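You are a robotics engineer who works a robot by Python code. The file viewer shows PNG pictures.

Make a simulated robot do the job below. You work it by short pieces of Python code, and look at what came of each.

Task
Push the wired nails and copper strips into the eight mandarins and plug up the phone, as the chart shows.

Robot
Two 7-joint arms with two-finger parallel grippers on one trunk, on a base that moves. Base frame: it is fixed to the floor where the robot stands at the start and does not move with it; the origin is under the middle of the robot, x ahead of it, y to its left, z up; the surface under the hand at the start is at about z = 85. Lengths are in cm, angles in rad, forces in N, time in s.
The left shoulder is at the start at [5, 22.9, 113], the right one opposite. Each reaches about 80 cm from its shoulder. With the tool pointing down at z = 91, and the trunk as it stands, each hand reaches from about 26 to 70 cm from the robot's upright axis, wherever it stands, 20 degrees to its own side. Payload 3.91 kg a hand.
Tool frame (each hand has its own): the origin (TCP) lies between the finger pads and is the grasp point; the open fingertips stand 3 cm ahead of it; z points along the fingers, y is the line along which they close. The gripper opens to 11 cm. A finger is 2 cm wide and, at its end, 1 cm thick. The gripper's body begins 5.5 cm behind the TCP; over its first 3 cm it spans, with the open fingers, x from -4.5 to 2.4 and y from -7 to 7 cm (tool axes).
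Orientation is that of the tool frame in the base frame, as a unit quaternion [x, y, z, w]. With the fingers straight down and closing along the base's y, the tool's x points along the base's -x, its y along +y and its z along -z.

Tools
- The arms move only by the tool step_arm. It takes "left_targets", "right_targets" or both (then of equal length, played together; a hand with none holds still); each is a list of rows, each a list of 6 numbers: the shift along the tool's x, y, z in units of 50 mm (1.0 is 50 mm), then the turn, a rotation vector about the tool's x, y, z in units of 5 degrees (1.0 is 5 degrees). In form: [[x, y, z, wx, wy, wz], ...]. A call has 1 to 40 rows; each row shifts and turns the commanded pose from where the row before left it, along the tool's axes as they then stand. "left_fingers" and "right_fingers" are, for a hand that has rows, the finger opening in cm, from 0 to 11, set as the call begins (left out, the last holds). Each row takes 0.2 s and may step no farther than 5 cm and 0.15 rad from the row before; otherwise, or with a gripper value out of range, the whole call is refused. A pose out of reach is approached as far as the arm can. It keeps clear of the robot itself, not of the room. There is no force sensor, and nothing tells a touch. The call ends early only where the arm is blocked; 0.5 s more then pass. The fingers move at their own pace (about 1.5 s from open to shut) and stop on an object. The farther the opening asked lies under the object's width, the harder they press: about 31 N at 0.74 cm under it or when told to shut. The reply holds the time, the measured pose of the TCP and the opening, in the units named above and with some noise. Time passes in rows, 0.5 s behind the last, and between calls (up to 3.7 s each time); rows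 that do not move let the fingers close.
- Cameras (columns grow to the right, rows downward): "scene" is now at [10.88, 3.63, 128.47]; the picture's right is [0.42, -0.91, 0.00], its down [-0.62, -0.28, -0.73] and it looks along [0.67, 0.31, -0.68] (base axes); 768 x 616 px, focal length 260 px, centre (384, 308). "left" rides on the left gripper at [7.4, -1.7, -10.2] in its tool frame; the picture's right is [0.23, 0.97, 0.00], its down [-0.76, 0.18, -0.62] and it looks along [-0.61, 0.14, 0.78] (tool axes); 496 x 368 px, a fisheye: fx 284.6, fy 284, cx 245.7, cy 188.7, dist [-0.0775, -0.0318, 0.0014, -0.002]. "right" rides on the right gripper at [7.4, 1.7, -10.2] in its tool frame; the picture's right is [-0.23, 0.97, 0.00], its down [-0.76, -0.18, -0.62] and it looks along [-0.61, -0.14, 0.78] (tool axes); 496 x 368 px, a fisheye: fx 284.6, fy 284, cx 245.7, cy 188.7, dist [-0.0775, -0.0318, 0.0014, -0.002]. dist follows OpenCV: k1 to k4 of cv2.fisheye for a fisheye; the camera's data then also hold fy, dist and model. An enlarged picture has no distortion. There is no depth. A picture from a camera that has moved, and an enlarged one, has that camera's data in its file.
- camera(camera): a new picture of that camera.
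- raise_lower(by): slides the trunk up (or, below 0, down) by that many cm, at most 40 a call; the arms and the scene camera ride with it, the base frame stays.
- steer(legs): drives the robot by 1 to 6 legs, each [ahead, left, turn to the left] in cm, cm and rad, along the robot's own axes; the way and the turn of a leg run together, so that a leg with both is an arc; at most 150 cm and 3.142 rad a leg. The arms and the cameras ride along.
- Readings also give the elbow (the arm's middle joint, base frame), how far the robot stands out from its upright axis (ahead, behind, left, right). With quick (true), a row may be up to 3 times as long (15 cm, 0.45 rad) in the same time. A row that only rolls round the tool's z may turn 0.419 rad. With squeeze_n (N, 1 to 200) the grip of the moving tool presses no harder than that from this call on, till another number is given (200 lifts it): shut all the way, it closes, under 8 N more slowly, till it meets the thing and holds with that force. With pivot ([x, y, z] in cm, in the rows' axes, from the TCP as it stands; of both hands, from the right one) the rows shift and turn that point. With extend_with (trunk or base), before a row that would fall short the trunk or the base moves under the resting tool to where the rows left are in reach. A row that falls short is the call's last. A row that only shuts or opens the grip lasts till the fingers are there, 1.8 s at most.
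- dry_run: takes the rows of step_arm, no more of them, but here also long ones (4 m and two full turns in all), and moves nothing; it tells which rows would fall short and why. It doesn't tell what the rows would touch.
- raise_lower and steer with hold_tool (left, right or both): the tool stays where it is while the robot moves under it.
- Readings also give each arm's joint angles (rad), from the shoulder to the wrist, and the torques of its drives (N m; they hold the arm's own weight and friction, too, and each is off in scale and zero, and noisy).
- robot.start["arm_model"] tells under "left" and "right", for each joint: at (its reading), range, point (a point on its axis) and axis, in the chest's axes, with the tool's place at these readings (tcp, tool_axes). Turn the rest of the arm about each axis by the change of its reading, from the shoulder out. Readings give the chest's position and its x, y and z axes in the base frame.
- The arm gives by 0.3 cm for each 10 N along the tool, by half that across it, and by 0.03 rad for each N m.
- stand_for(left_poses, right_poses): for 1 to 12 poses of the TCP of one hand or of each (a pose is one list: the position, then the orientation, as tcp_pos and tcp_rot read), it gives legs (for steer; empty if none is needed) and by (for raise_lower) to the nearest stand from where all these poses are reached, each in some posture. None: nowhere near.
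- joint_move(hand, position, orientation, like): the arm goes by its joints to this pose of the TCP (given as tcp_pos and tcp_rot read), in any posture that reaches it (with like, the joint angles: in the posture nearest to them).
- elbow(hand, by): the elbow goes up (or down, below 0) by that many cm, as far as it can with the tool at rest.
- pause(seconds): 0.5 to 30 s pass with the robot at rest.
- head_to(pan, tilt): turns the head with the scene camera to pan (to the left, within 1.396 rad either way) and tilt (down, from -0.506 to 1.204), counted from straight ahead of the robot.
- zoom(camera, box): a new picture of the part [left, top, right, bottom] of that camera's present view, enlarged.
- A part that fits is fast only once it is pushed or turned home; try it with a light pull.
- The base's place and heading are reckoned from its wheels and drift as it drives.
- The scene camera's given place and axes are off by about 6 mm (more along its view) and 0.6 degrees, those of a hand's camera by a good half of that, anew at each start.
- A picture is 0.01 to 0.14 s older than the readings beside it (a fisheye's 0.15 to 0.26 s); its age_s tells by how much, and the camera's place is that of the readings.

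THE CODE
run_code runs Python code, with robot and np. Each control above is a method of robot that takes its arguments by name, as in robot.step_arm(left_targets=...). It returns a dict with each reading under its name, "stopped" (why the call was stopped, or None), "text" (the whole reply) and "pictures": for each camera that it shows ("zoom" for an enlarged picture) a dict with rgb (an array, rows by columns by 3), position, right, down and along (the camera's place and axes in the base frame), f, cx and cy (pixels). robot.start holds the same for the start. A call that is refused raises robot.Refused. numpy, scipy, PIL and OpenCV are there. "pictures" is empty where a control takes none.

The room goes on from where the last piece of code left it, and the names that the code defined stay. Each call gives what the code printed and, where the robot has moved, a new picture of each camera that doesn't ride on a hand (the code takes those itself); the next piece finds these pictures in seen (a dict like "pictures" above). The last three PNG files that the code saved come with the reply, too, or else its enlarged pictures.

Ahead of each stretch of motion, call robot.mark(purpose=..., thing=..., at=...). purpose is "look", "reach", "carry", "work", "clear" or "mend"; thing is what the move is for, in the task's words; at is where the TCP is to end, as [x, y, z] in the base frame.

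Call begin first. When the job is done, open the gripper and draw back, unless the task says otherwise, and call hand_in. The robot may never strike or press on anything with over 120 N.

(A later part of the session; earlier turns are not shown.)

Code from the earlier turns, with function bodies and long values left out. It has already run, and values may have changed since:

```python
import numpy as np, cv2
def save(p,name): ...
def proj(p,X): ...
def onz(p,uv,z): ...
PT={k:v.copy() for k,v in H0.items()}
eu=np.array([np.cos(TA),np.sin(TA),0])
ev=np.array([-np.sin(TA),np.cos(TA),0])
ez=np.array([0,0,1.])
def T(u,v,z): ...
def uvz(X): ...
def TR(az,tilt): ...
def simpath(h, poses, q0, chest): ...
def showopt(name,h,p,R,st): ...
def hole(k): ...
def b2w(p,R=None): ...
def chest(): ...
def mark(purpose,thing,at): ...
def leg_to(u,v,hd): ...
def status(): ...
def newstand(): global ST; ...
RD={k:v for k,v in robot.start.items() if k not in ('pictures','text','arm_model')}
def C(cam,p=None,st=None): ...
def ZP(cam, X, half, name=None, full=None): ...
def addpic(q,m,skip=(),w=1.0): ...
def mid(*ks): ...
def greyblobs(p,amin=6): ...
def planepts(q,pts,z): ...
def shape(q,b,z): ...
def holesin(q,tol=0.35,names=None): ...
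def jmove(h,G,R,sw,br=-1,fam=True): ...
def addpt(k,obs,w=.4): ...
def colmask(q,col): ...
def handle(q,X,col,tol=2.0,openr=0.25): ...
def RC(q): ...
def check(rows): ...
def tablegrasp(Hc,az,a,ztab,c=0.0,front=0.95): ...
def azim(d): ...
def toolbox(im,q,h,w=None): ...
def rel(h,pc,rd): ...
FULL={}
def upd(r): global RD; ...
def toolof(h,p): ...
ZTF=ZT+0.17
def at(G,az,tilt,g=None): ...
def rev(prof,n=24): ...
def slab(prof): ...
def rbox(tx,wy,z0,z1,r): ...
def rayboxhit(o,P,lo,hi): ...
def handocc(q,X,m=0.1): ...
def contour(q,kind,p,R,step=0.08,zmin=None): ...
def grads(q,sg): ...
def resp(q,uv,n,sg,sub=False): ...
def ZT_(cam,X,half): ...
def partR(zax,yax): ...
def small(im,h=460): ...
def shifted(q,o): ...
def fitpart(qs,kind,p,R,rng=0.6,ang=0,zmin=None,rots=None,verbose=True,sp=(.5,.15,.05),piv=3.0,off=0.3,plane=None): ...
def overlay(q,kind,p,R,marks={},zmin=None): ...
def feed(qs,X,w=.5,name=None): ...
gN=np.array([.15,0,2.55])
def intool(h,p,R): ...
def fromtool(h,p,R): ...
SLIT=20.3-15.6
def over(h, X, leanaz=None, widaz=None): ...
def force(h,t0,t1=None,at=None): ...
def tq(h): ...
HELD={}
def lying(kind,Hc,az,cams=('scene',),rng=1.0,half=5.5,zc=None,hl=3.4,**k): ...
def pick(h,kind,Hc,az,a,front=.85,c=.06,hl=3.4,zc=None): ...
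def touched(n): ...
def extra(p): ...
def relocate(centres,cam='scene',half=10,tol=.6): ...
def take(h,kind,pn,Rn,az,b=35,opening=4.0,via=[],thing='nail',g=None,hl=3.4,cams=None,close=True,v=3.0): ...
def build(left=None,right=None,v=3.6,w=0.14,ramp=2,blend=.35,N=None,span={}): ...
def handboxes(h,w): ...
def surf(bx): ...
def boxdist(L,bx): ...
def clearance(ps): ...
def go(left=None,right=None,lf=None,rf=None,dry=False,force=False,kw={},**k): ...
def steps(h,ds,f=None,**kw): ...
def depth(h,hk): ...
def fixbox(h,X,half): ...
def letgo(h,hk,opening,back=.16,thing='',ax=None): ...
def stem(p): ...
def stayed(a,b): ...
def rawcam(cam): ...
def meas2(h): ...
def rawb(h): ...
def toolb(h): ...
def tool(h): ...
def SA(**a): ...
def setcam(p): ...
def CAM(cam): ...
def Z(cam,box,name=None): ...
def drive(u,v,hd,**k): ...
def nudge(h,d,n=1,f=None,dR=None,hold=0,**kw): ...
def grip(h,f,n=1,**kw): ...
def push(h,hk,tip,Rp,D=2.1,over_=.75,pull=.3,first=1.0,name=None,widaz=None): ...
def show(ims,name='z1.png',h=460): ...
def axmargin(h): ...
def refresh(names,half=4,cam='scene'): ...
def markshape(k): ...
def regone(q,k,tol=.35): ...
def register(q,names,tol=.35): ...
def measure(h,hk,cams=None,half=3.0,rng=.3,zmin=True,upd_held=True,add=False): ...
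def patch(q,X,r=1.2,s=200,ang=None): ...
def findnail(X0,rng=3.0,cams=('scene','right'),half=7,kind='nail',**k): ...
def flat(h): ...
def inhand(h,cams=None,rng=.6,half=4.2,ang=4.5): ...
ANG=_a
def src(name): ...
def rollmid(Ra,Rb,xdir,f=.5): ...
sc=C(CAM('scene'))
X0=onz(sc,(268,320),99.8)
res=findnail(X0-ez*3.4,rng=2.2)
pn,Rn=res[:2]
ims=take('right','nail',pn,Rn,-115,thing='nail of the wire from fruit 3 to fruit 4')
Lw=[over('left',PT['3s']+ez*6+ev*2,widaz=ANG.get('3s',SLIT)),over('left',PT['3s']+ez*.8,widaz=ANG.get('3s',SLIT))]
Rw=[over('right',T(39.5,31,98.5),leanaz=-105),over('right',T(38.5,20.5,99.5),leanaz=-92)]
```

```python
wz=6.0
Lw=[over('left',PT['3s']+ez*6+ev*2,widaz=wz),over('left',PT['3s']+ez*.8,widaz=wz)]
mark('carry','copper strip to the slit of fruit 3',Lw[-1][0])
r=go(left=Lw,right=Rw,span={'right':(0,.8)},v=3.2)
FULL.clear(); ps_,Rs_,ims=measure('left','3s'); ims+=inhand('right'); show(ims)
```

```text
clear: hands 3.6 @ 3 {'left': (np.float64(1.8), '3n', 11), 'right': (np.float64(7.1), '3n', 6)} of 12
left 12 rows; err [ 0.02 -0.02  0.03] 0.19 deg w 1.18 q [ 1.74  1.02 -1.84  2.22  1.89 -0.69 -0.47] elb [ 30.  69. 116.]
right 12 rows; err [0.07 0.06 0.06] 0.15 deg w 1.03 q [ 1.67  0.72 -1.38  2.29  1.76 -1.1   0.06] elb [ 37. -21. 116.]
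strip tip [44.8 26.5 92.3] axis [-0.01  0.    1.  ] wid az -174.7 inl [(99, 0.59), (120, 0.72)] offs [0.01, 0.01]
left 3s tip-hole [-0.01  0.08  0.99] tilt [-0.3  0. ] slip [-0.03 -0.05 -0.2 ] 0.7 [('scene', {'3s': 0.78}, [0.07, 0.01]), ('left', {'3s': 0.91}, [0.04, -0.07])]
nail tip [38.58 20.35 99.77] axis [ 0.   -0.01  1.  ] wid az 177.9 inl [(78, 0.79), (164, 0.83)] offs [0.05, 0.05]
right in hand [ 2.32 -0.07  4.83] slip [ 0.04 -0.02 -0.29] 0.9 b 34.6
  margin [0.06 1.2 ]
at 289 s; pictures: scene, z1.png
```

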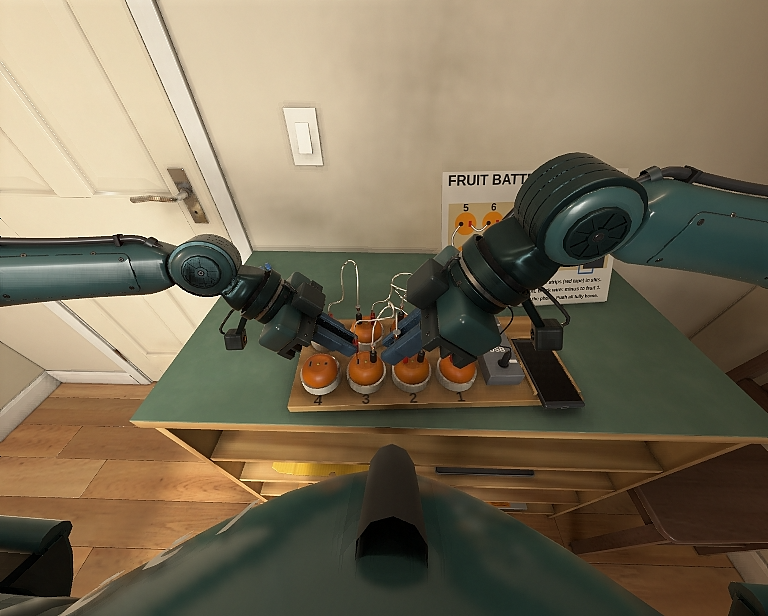

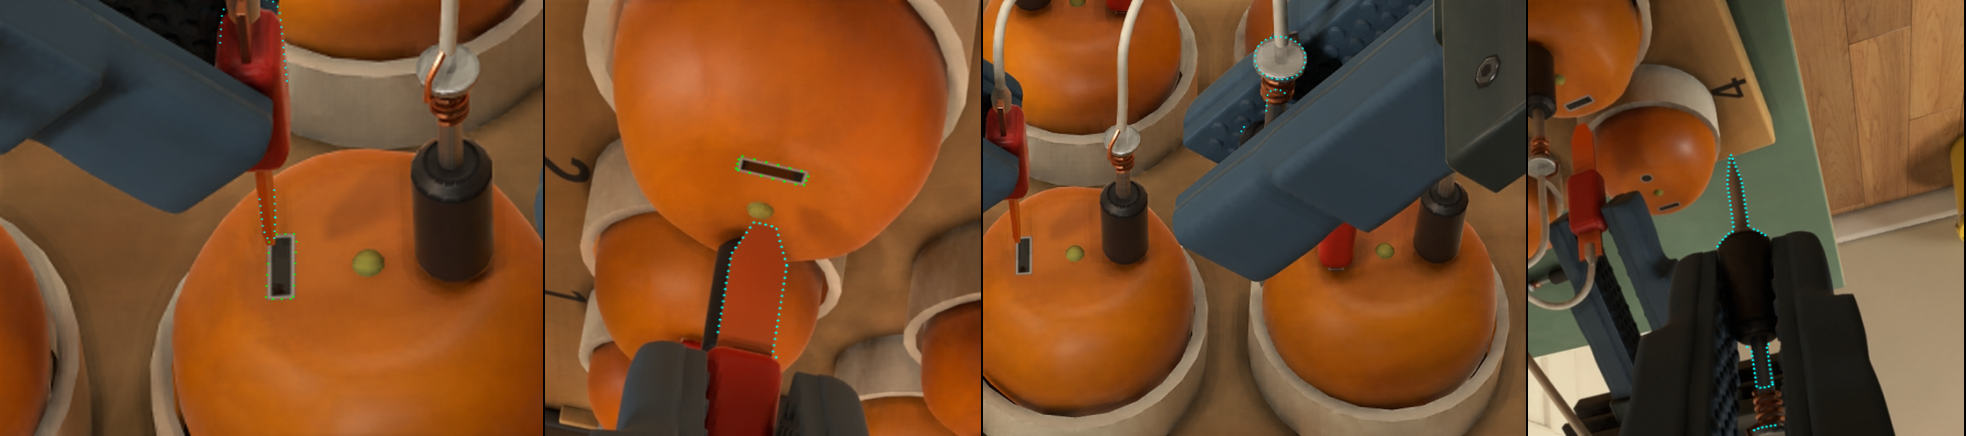

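```python
ps_,Rs_,ims=measure('left','3s',cams=('scene','left','right'))
if np.linalg.norm((ps_-PT['3s'])[:2])<.3:
    ims=push('left','3s',ps_,Rs_,name='push copper strip into fruit 3',widaz=wz)
show(ims)
```

```text
strip tip [44.81 26.48 92.3 ] axis [-0.01  0.01  1.  ] wid az -175.3 inl [(98, 0.64), (119, 0.74), (184, 0.52)] offs [0.01, 0.01, 0.01]
left 3s tip-hole [-0.    0.07  0.99] tilt [-0.4  0.4] slip [-0.01  0.01  0.01] 0.7 [('scene', {'3s': 0.78}, [0.07, 0.01]), ('left', {'3s': 0.91}, [0.04, -0.07]), ('right', {'3s': 0.86}, [-0.03, -0.08])]
   left 3s by arm [ 0.03  0.05 -1.02] F [-0.09  1.18  0.69] turned [0.4 0.4 1.3]
  asked [ 0.    0.   -1.85] got [-0.03  0.02 -0.94] w 1.18
   left 3s by arm [ 0.09  0.07 -1.96] F [  0.14   1.94 -13.52]
  asked [0.   0.   1.05] got [ 0.08 -0.29  0.26] w 1.18
   left 3s by arm [ 0.12 -0.14 -1.74] F [-0.82  2.37  2.87]
no stem
at 292 s; pictures: scene, z1.png
```

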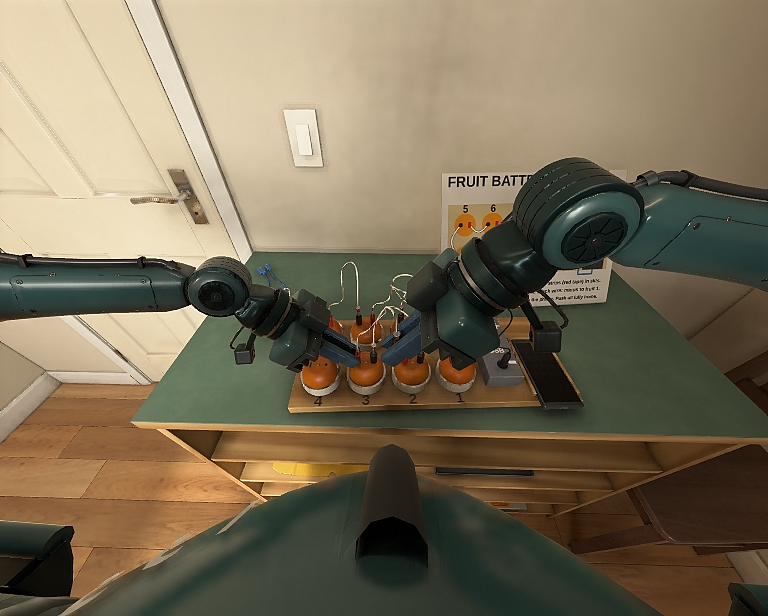

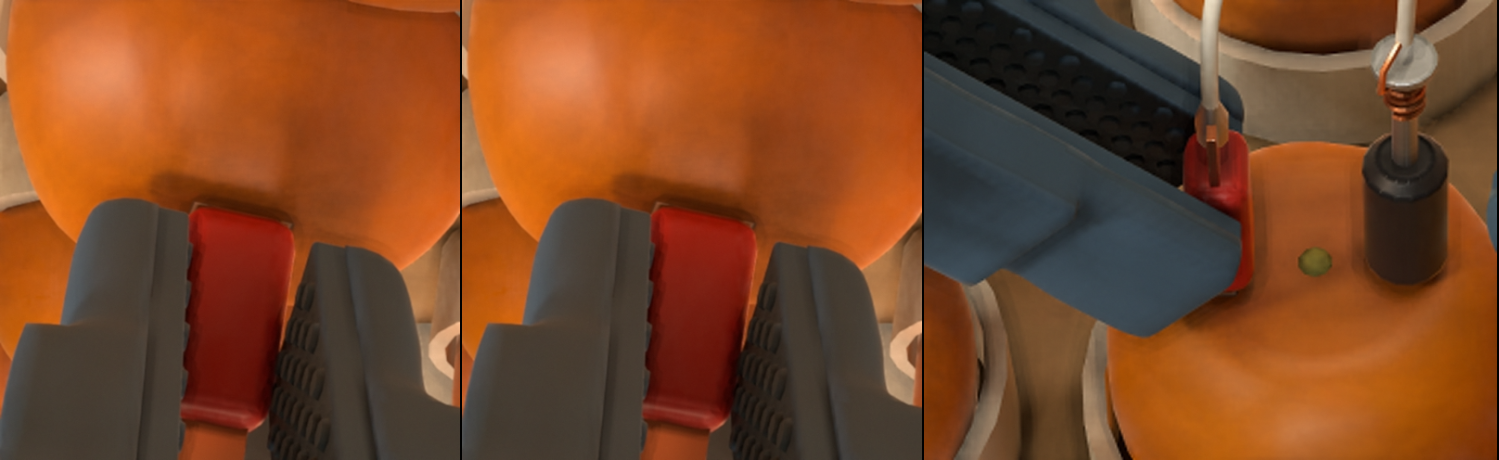

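```python
letgo('left','3s',2.6,back=.2,thing='copper strip in fruit 3')
Pl,Rl=tool('left')
Lw=[(Pl-Rl[:,2]*4,Rl),at(T(44.5,44.5,100),95,-38,gN)]
Rw=[over('right',T(40,31,98),leanaz=-115),over('right',T(42.8,33,95),leanaz=-158),over('right',PT['4n']+ez*.8,leanaz=-168)]
ps=go(left=Lw,right=Rw,dry=True,span={'left':(0,.55),'right':(.1,1)})
FULL.clear(); show([ZP('scene',PT['3s']+ez*3,10)])
```

```text
asked [ 0.   0.  -0.2] got [ 0.04  0.09 -0.11] w 1.18
left grip 2.58
clear: hands 7.0 @ 14 {'left': (np.float64(0.6), '3s', 0), 'right': (np.float64(3.0), '3s', 14)} of 15
DRY 15 rows: every row is in reach
at 293 s; pictures: scene, z1.png
```

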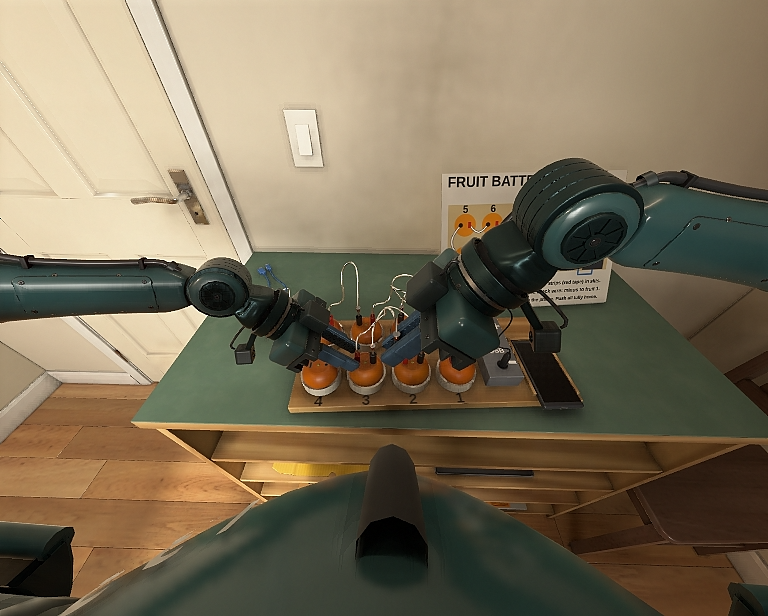

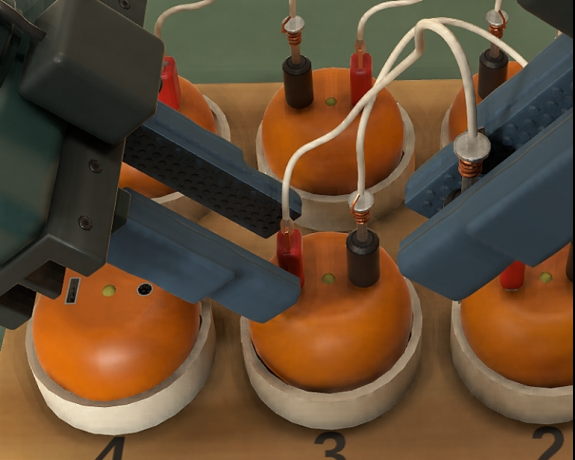

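```python
Rw=[over('right',T(39.5,29.5,98),leanaz=-115),over('right',T(42.8,31.9,95),leanaz=-158),over('right',PT['4n']+ez*.8,leanaz=-168)]
mark('carry','nail to the hole of fruit 4',Rw[-1][0])
r=go(left=Lw,right=Rw,span={'left':(0,.55),'right':(.1,1)})
FULL.clear(); pn,Rn,ims=measure('right','4n',cams=('scene','right','left'),rng=.45); show(ims)
```

```text
clear: hands 7.0 @ 14 {'left': (np.float64(0.6), '3s', 0), 'right': (np.float64(3.0), '3s', 14)} of 15
left 15 rows; err [-0.02  0.06 -0.06] 0.08 deg w 2.58 q [ 1.84  1.45 -1.72  2.09  2.17 -1.22 -0.92] elb [ 18.  74. 114.]
right 15 rows; err [-0.04 -0.13 -0.01] 0.28 deg w 1.02 q [ 1.75 -0.06 -1.69  1.97  1.09 -1.54  1.85] elb [ 43.   1. 118.]
nail tip [43.92 31.62 92.13] axis [ 0.01 -0.    1.  ] wid az 102.0 inl [(168, 0.52), 0] offs [0.0, 0.0]
right 4n tip-hole [-0.17 -0.08  0.82] tilt [ 0.3 -0.1] slip [ 0.09  0.06 -0.1 ] 0.5 [('scene', {'none': 0.0}, None), ('right', {'4n': 0.88}, [-0.01, 0.0]), ('left', {'4n': 0.94}, [-0.04, 0.06])]
at 297 s; pictures: scene, z1.png
```

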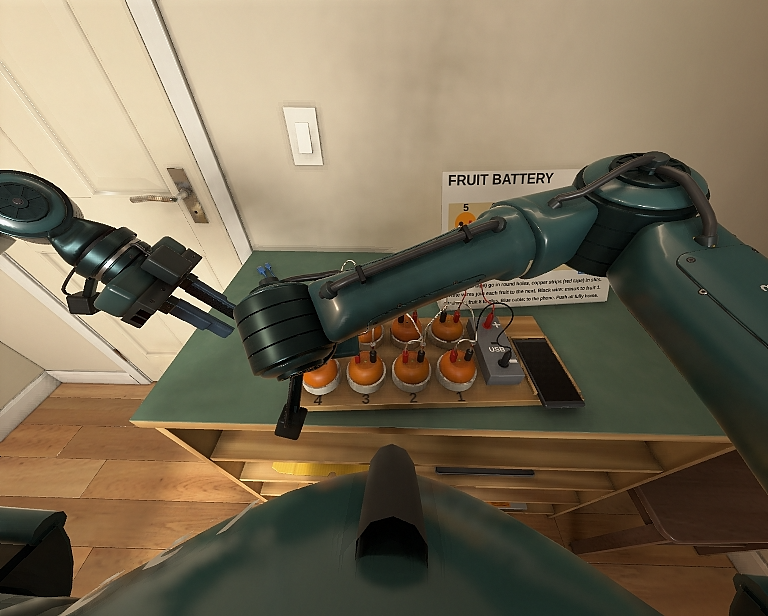

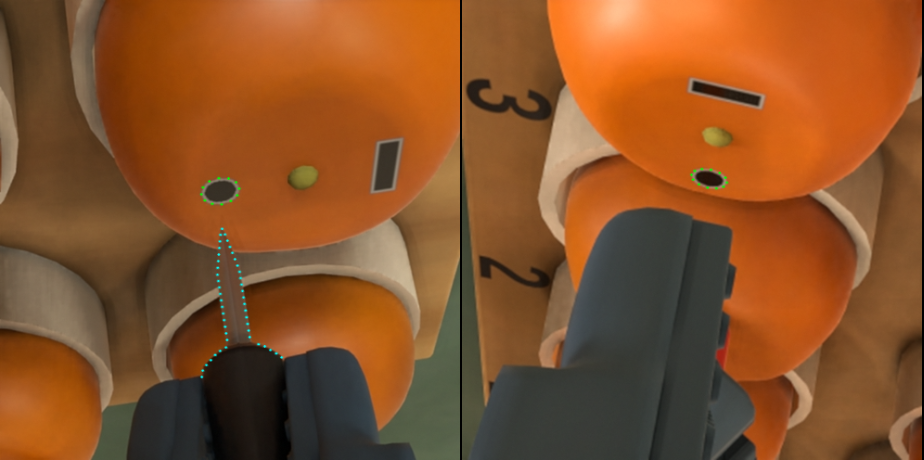

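```python
pn2=pn+T(.05,0,-.04)
ims=push('right','4n',pn2,Rn,name='push nail into fruit 4',over_=.65); show(ims)
```

```text
right 4n by arm [-0.1   0.03 -0.92] F [-0.24  0.95 -0.58] turned [0. 0. 0.]
  asked [ 0.    0.   -1.75] got [ 0.14 -0.04 -1.16] w 1.02
   right 4n by arm [-0.02  0.02 -2.03] F [ -0.81   2.09 -14.98]
  asked [0.   0.   0.95] got [-0.07 -0.06  0.13] w 1.02
   right 4n by arm [-0.12 -0.06 -1.9 ] F [-1.36  0.13  2.55]
fruit shift against the hand 0.002 cm
at 300 s; pictures: scene, z1.png
```

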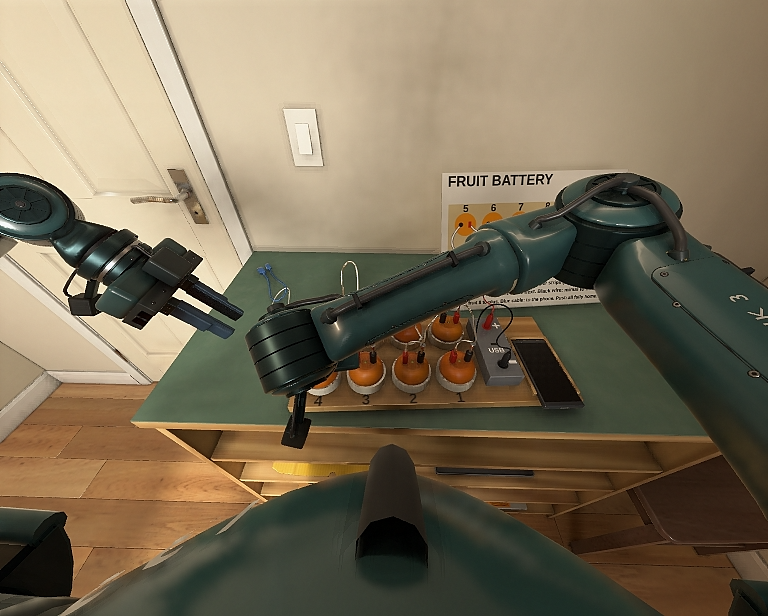

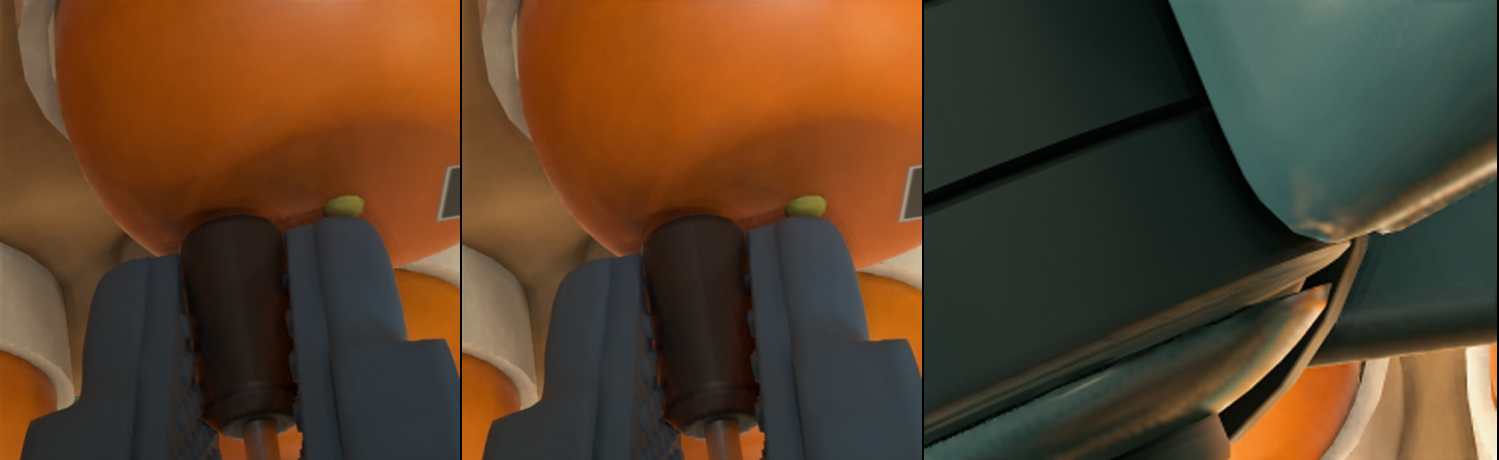

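```python
FULL.clear(); L=CAM('left'); save(L,'L.png') if False else None
sc=C(CAM('scene')); Hn=onz(sc,(268,326),85.5); print(uvz(Hn), proj(C(L),Hn))
st=chest()
for a in (30,35,40,45):
    pg,Rg=tablegrasp(Hn,-165,a,ZTF,c=.2,front=.75); showopt('a%d'%a,'left',pg,Rg,st)
show([L,ZP('scene',T(70,53,85),20)])
```

```text
[57.14 48.53 85.5 ] [413.46  24.4 ]
a30 left wrist [60. 31. -9.] L 56.5
    br 1 sw [80, 100, 120, 140] best 120 [ 1.66  0.53 -2.15  0.91 -0.9   1.66 -2.63] 0.35
    br -1 sw [80, 100, 120, 140] best 120 [ 1.66  0.53 -2.15  0.91  2.24 -1.66  0.51] 0.35
a35 left wrist [ 62.  31. -10.] L 58.2
    br 1 sw [100, 120, 140] best 120 [ 1.6   0.47 -2.13  0.75 -0.87  1.78 -2.7 ] 0.23
    br -1 sw [100, 120, 140] best 120 [ 1.6   0.47 -2.13  0.75  2.27 -1.78  0.45] 0.23
a40 left wrist [ 63.  32. -11.] L 59.8
    br 1 sw [100, 120, 140] best 120 [ 1.52  0.38 -2.1   0.54 -0.86  1.91 -2.78] 0.09
    br -1 sw [100, 120, 140] best 120 [ 1.52  0.38 -2.1   0.54  2.28 -1.91  0.37] 0.09
a45 left wrist [ 64.  32. -12.] L 61.4
at 300 s; pictures: z1.png
```

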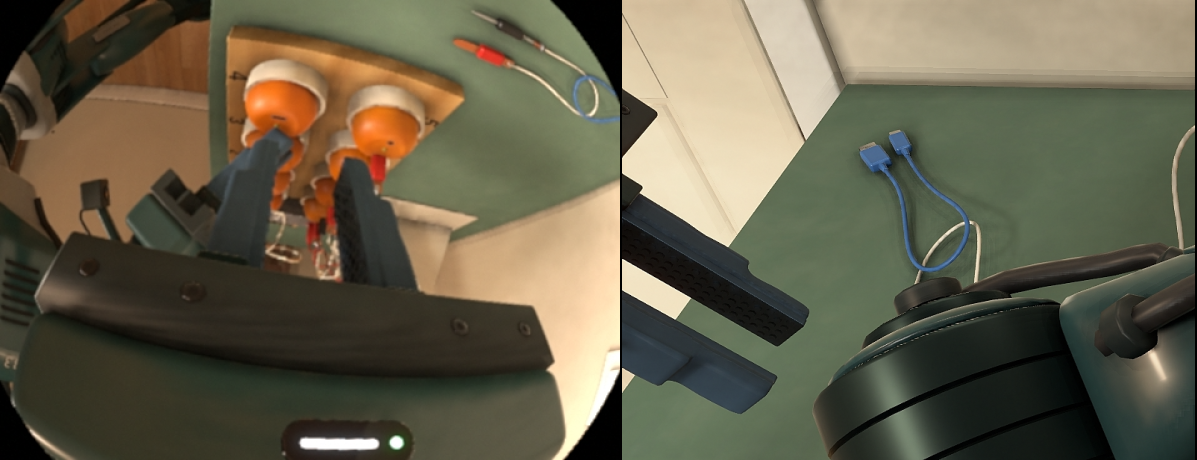

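```python
Hn,azn,ims=lying('nail',Hn,-172,cams=('left',),rng=1.2); print(uvz(Hn),azn)
pg,Rg=tablegrasp(Hn,azn,35,ZTF,c=.2,front=.75)
Pl,Rl=tool('left'); print(azim(Rl[:,0]),azim(Rg[:,0]))
Lw=[(pg+ez*6+ev*.5,Rg),(pg+ez*2.3,Rg)]
Pr,Rr=tool('right')
Rw=[(Pr-Rr[:,2]*3.5,Rr),at(T(37,36,101.5),-172,-35,gN)]
ps=go(left=Lw,right=Rw,dry=True)
Q,E,PP=simpath('left',ps['left'],RD['left_joint angles'],chest()); print(Q[::4].round(2),E.max(0)); print(uvz(PP[-1]).round(0))
show(ims+[ZP('left',T(68,51,85.5),7)])
```

```text
nail tip [53.37 47.36 85.41] axis [0.97 0.23 0.02] wid az -76.8 inl [(320, 0.74)] offs [0.02]
[56.68 48.14 85.49] -166.86008001131873
95.05132717918532 -166.86008001131873
clear: hands 6.7 @ 0 {'left': (np.float64(2.4), 'table', 17), 'right': (np.float64(0.4), 'fruit', 0)} of 18
DRY 18 rows: every row is in reach
[[ 1.83  1.44 -1.72  2.09  2.15 -1.22 -0.88]
 [ 1.83  1.25 -1.75  1.95  2.01 -1.34 -0.36]
 [ 1.82  1.02 -1.82  1.69  1.99 -1.51  0.06]
 [ 1.76  0.77 -1.9   1.3   2.07 -1.71  0.37]
 [ 1.6   0.53 -1.95  0.84  2.13 -1.86  0.52]] [0. 0.]
[[ 13.  37. 113.]
 [ 13.  43. 113.]
 [ 21.  48. 114.]
 [ 40.  57. 113.]
 [ 50.  56. 111.]
 [ 69.  51. 106.]
 [ 66.  50. 101.]]
at 300 s; pictures: scene, z1.png
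```

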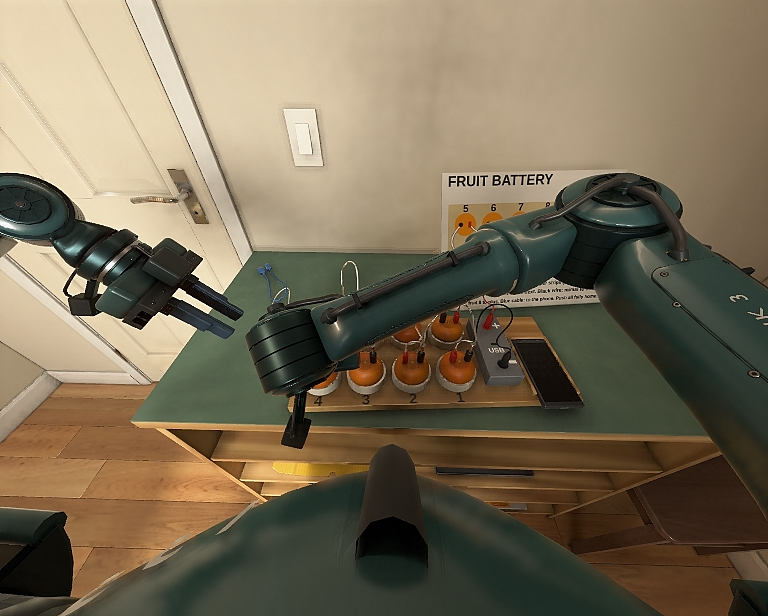

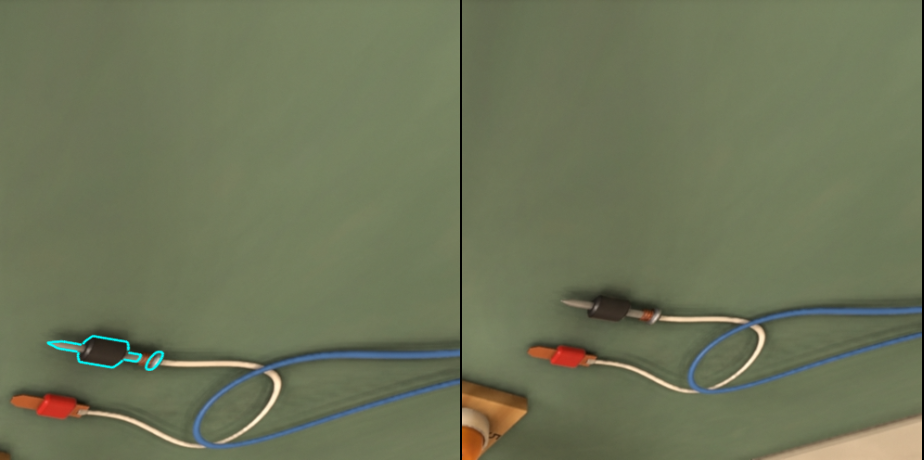

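```python
letgo('right','4n',2.4,back=.15,thing='nail in fruit 4')
Pr,Rr=tool('right')
Rw=[(Pr-Rr[:,2]*4,Rr),at(T(39,29.5,102),-128,-35,gN)]
mark('reach','nail of the wire from fruit 4 to fruit 5',pg)
r=go(left=Lw,right=Rw,lf=3.0,span={'right':(0,.7)})
FULL.clear(); Hn,azn,ims=lying('nail',Hn,azn,cams=('scene','left'),rng=.8); print(uvz(Hn),azn)
show(ims+[ZP('scene',PT['4n'],9)])
```

```text
asked [ 0.    0.   -0.15] got [-0.   -0.    0.03] w 1.02
right grip 2.45
clear: hands 6.7 @ 0 {'left': (np.float64(2.4), 'table', 17), 'right': (np.float64(0.6), '4n', 0)} of 18
left 18 rows; err [-0.08 -0.01  0.06] 0.24 deg w 2.97 q [ 1.65  0.51 -2.08  0.85  2.23 -1.81  0.49] elb [ 41.  57. 114.]
right 18 rows; err [0.11 0.03 0.07] 0.17 deg w 2.45 q [ 1.82  0.25 -1.5   2.25  1.27 -1.26  1.2 ] elb [ 42.  -8. 121.]
nail tip [53.26 47.45 85.55] axis [ 0.98  0.22 -0.02] wid az -77.5 inl [(207, 0.89), (291, 0.79)] offs [0.06, 0.06]
[56.58 48.19 85.48] -167.52982826483074
at 305 s; pictures: scene, z1.png
```

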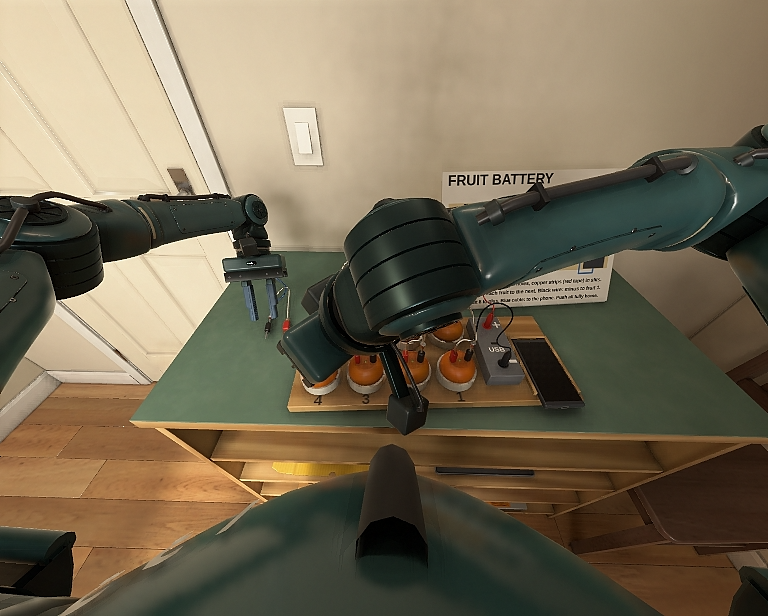

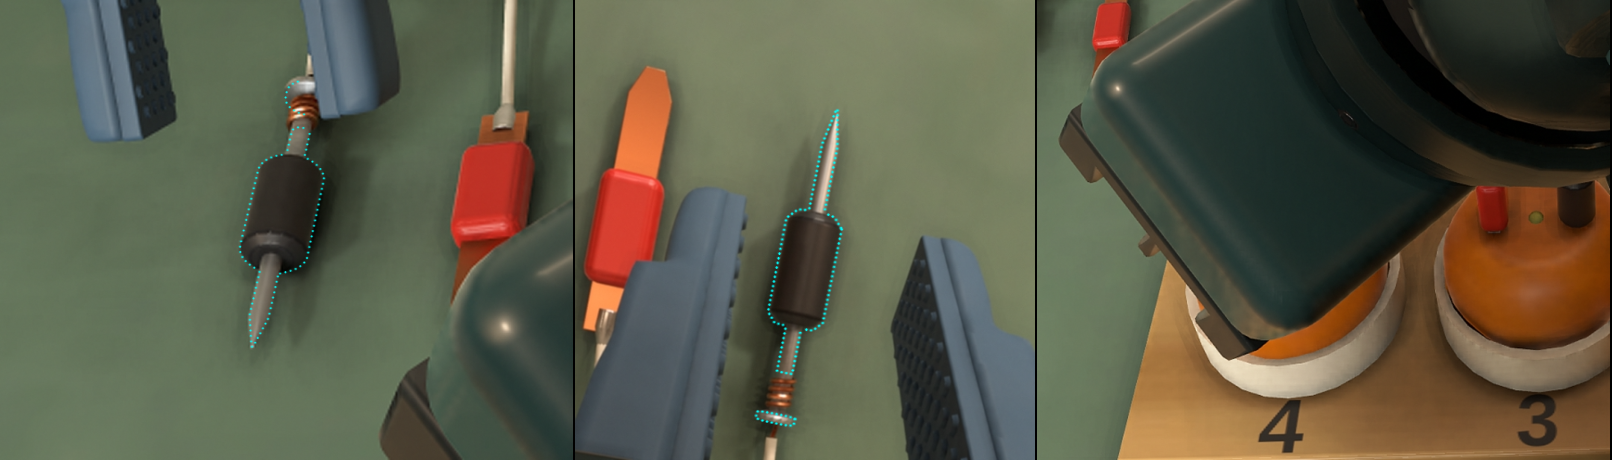

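```python
ims=pick('left','nail',Hn,azn,35,front=.95,c=.09); ims+=inhand('left'); show(ims)
print(HELD['left'])
```

```text
clear: hands 20.7 @ 4 {'left': (np.float64(0.0), 'table', 4), 'right': (np.float64(6.6), '3s', 0)} of 5
left 5 rows; err [ 0.03 -0.06  0.01] 0.17 deg w 2.97 q [ 1.59  0.49 -2.07  0.81  2.21 -1.79  0.46] elb [ 41.  56. 113.]
F [-0.42  0.3   0.37]
left grip 1.04
corner over table 0.12 margin [0.3  1.93]
nail tip [53.27 47.44 85.62] axis [ 0.97  0.22 -0.03] wid az 102.8 inl [(99, 0.94), (130, 0.78)] offs [0.01, 0.01]
left in hand [2.73 0.06 4.87] slip [ 0.08  0.06 -0.11] 1.6 b 56.4
  margin [0.28 1.94]
('nail', array([2.73, 0.06, 4.87]), array([[-0.55,  0.  , -0.83],
       [-0.  ,  1.  ,  0.  ],
       [ 0.83,  0.01, -0.55]]))
at 307 s; pictures: scene, z1.png
```

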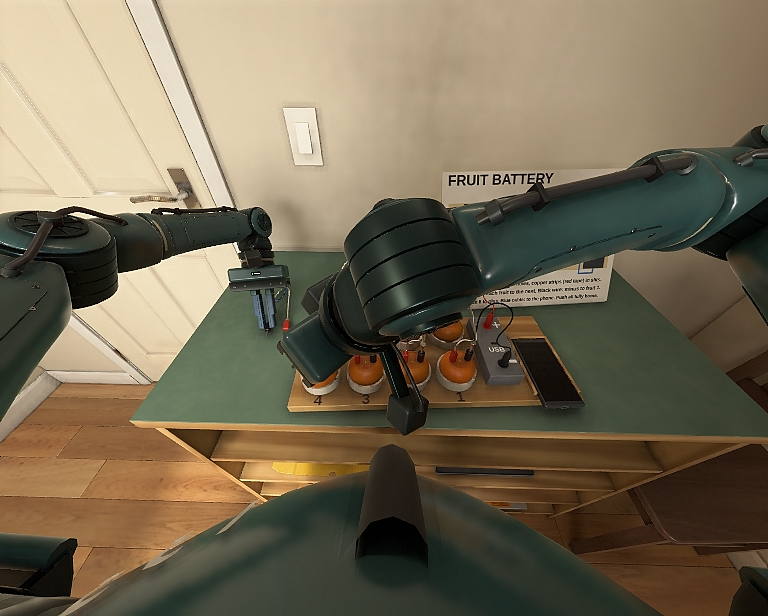

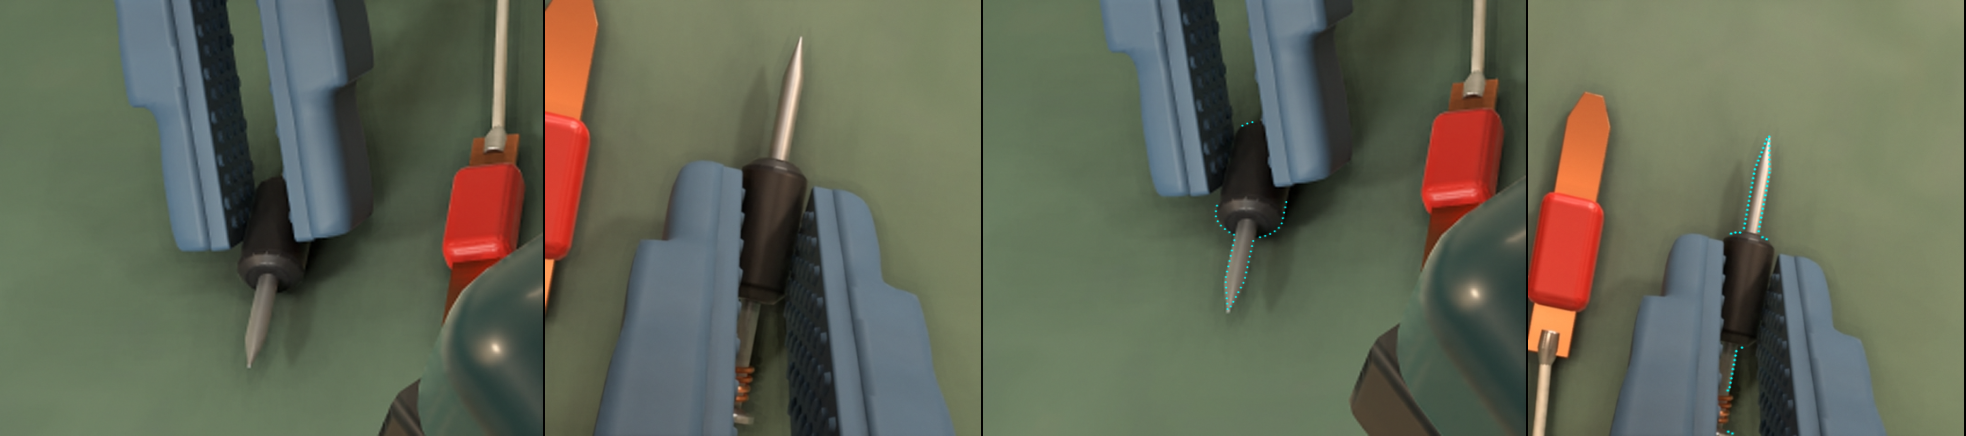

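```python
Pl,Rl=tool('left')
gH=HELD['left'][1]+HELD['left'][2][:,2]*3.4
Lw=[(Pl+ez*2.2-eu*2.5,Rl),(T(43.5,47.5,89.5)-TR(-175,20)@gH,TR(-175,20))]
mark('carry','wire from fruit 4 to fruit 5',Lw[-1][0])
r=go(left=Lw,v=2.2)
FULL.clear(); show([ZP('scene',T(62,50,85),18)],h=616)
```

```text
clear: hands 11.4 @ 8 {'left': (np.float64(0.4), 'table', 0), 'right': (np.float64(6.6), '3s', 0)} of 9
left 9 rows; err [0.03 0.02 0.05] 0.22 deg w 1.04 q [ 1.93  0.99 -2.12  1.9   1.96 -1.49  0.88] elb [ 30.  68. 119.]
at 309 s; pictures: scene, z1.png
```

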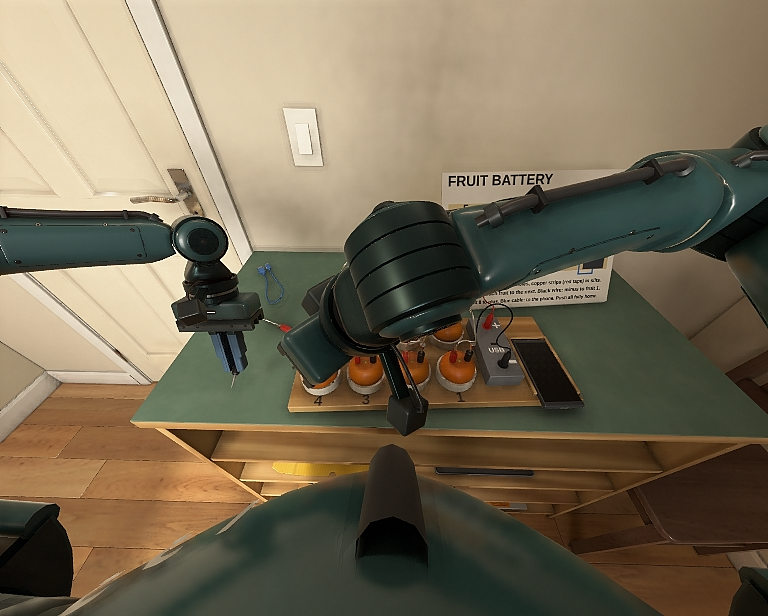

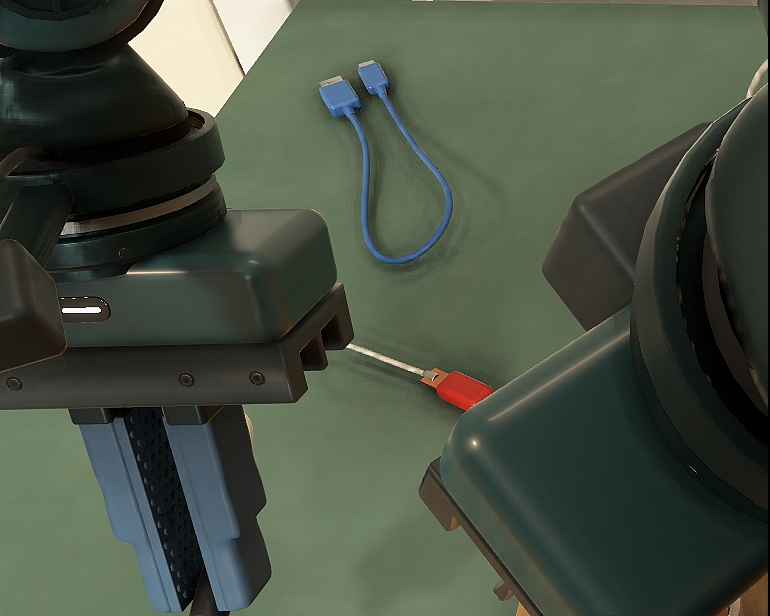

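```python
Rf=TR(95,-56); Rm=TR(150,-15)
Lw=[(T(47,47,103)-Rm@gH,Rm),(T(43.5,41,119.5)-Rf@gH,Rf)]
mark('carry','wire from fruit 4 to fruit 5',Lw[-1][0])
r=go(left=Lw,v=3,ramp=4)
FULL.clear(); ims=inhand('left',ang=6); show(ims)
```

```text
clear: hands 11.5 @ 3 {'left': (np.float64(4.5), 'table', 0), 'right': (np.float64(6.6), '3s', 0)} of 19
left 19 rows; err [ 0.04 -0.06  0.  ] 0.13 deg w 1.04 q [ 2.23  1.37 -1.67  1.93  2.61 -1.32 -0.77] elb [ 19.  73. 118.]
nail tip [ 43.5   41.09 116.01] axis [-0.01 -0.02  1.  ] wid az 5.3 inl [(304, 0.68), (131, 0.91)] offs [0.04, 0.05]
left in hand [2.89 0.05 4.81] slip [ 0.15 -0.03 -0.06] 1.0 b 57.1
  margin [0.37 2.05]
at 314 s; pictures: scene, z1.png
```

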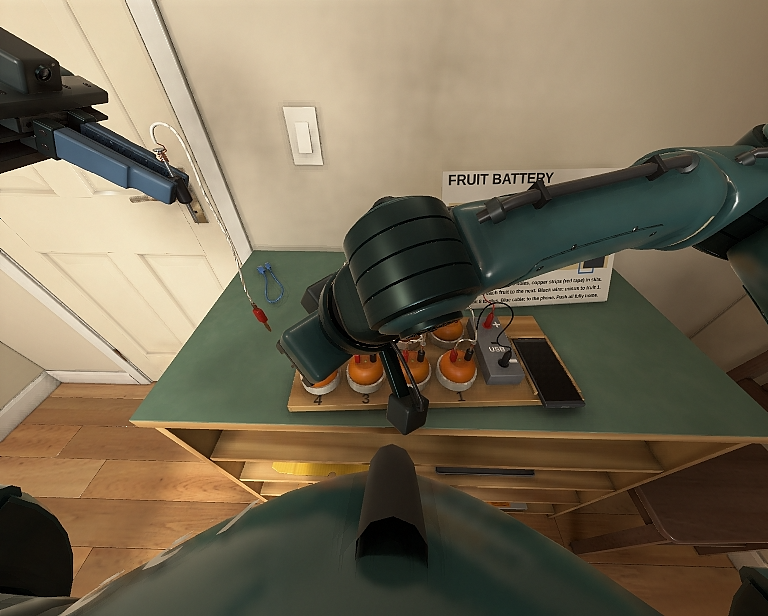

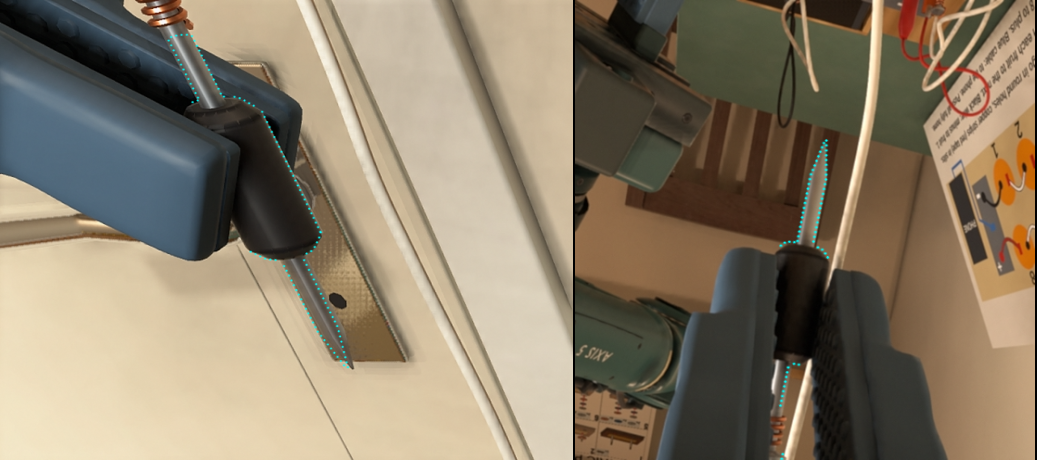

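```python
FULL.clear(); sc=C(CAM('scene')); X0=onz(sc,(261,315),100.5); print(uvz(X0))
qs=[ZT_(c,X0,5) for c in ('scene','right','left')]
show(qs)
```

```text
[ 45.83  40.51 100.5 ]
at 314 s; pictures: z1.png
```

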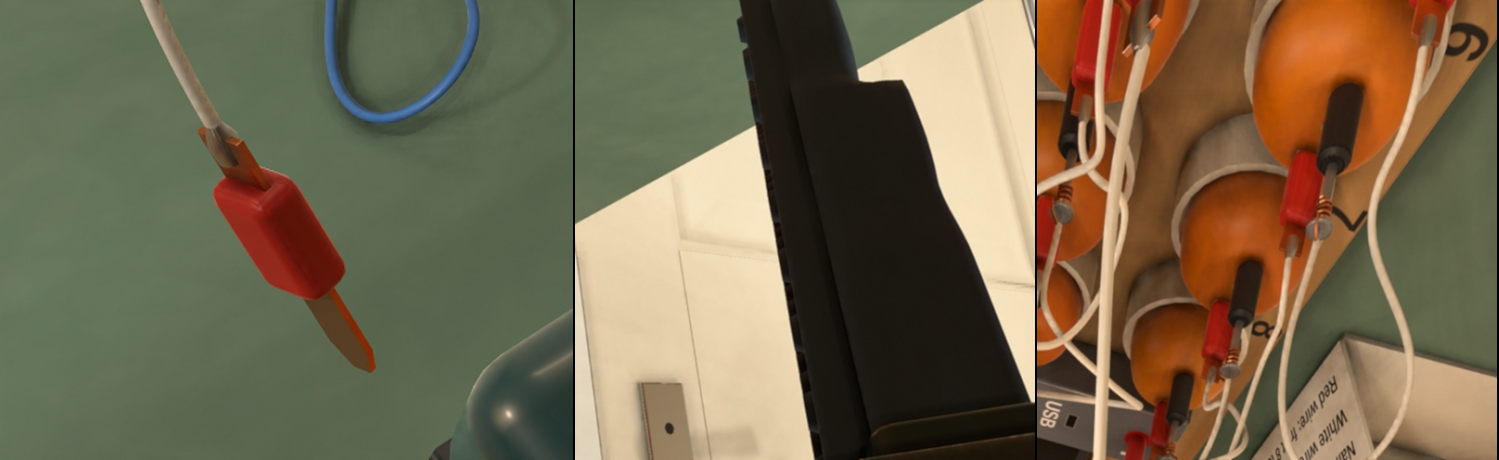

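```python
q=qs[0]; res=[]
for a0 in range(0,180,20):
    R0=partR(ez+T(0,.08,0),T(np.cos(np.radians(a0)),np.sin(np.radians(a0)),0))
    p,R=fitpart([q],'strip',X0-R0[:,2]*3.4,R0,rng=.5,off=.1,sp=(1.5,.25,.3),ang=6)
    L,n,s=contour(q,'strip',p,R,.05); sc_=np.tanh(resp(q,proj(q,L@R.T+p),n,1.2,True)/10).mean(); res.append((sc_,p,R)); print('   ',a0,round(sc_,3))
res.sort(key=lambda r:-r[0]); show([overlay(q,'strip',r[1],r[2]) for r in res[:3]])
```

```text
strip tip [45.75 40.06 97.06] axis [-0.06  0.09  0.99] wid az 9.4 inl [(219, 0.63)] offs [0.0]
    0 0.571
strip tip [44.52 39.19 98.36] axis [0.11 0.22 0.97] wid az 12.3 inl [(247, 0.65)] offs [0.0]
    20 0.59
strip tip [45.57 39.76 97.4 ] axis [-0.1   0.04  0.99] wid az 40.6 inl [(220, 0.76)] offs [0.0]
    40 0.576
strip tip [44.76 39.42 98.15] axis [0.01 0.13 0.99] wid az 68.7 inl [(235, 0.98)] offs [0.0]
    60 0.902
strip tip [44.93 39.57 98.09] axis [-0.03  0.09  1.  ] wid az 69.7 inl [(225, 0.88)] offs [0.0]
    80 0.817
strip tip [45.1  39.67 97.75] axis [0.02 0.14 0.99] wid az 70.2 inl [(238, 0.95)] offs [0.0]
    100 0.879
strip tip [47.05 40.85 96.32] axis [-0.11  0.14  0.98] wid az 123.9 inl [(231, 0.4)] offs [0.0]
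    120 0.354
strip tip [45.95 39.85 96.69] axis [0.03 0.28 0.96] wid az 136.5 inl [(254, 0.39)] offs [0.0]
    140 0.363
strip tip [45.04 39.71 97.97] axis [-0.16  0.01  0.99] wid az 163.7 inl [(207, 0.41)] offs [0.0]
    160 0.365
at 314 s; pictures: z1.png
```

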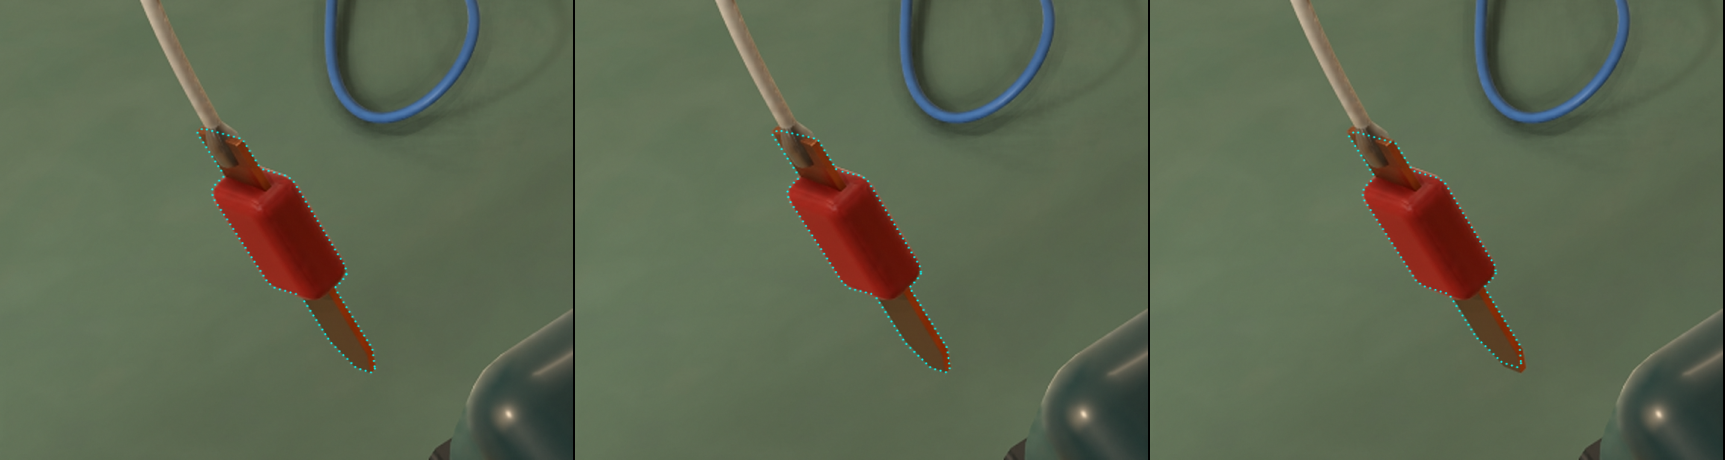

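```python
_,p1,R1=res[0]; p1=(res[0][1]+res[1][1])/2
ims=take('right','strip',p1,R1,-111,b=43,g=np.array([.05,0,2.65]),thing='copper strip of the wire from fruit 4 to fruit 5',opening=3.6); show(ims)
```

```text
clear: hands 5.7 @ 5 {'left': (np.float64(24.6), '4n', 0), 'right': (np.float64(5.3), '4n', 2)} of 6
right 6 rows; err [-0.03  0.09 -0.09] 0.22 deg w 3.65 q [ 1.73  0.03 -1.54  1.78  1.34 -1.07  0.64] elb [ 43.  -1. 118.]
strip tip [44.44 38.87 98.78] axis [-0.04  0.1   0.99] wid az 66.7 inl [(59, 0.93), (249, 0.61)] offs [0.03, 0.02]
off [ 0.29  0.23 -1.36]
not closed
at 316 s; pictures: scene, z1.png
```

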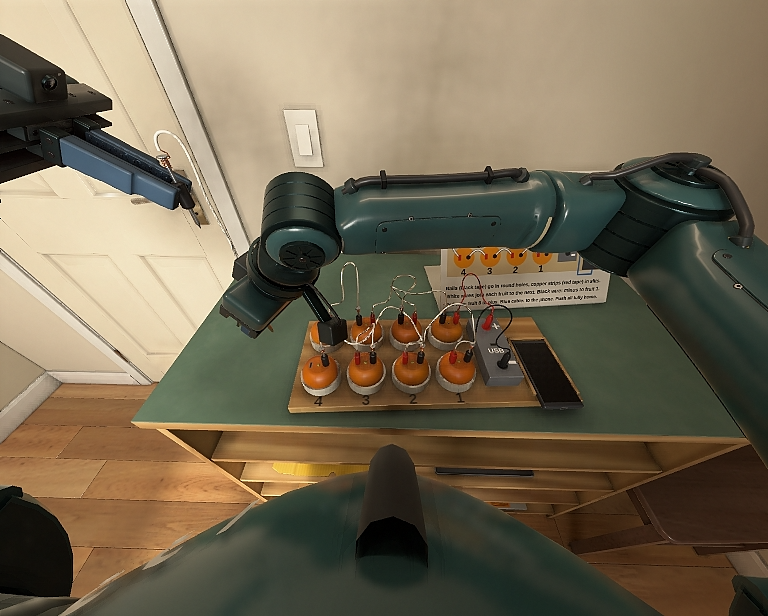

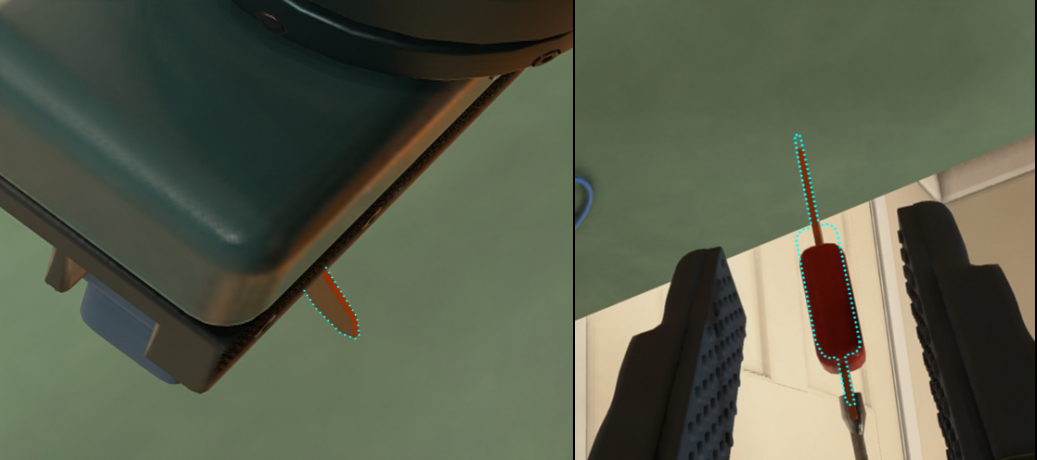

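```python
FULL.clear(); pS=T(44.44,38.87,98.78); qs=[ZT_(c,pS+ez*3,5 if c=='scene' else 4.2) for c in ('scene','right')]
d=(pS-qs[0]['position']); d/=np.linalg.norm(d); out=[]
for s in (0.5,0,-.5,-1,-1.5):
    p,R=fitpart(qs,'strip',pS+d*s,R1,rng=.35,off=.15,sp=(.5,.06,.1),ang=3)
    out.append((p,R))
p,R=out[2]; print(intool('right',p+R[:,2]*3.4,R)[0])
show([overlay(q,'strip',p,R) for q in qs]+[overlay(qs[1],'strip',*out[3])])
```

```text
strip tip [44.25 38.68 99.13] axis [-0.03  0.12  0.99] wid az 67.9 inl [(54, 0.98), (249, 0.9)] offs [0.04, 0.05]
strip tip [44.27 38.7  99.12] axis [-0.01  0.16  0.99] wid az 68.3 inl [(54, 0.98), (249, 0.97)] offs [0.04, 0.04]
strip tip [44.26 38.69 99.13] axis [-0.01  0.16  0.99] wid az 68.2 inl [(54, 0.98), (249, 0.97)] offs [0.04, 0.04]
strip tip [44.24 38.66 99.15] axis [-0.    0.18  0.98] wid az 67.9 inl [(55, 0.96), (249, 0.97)] offs [0.04, 0.04]
strip tip [44.19 38.63 99.28] axis [-0.04  0.11  0.99] wid az 67.9 inl [(53, 1.0), (249, 0.9)] offs [0.07, 0.07]
[0.15 0.3  1.01]
at 316 s; pictures: z1.png
```

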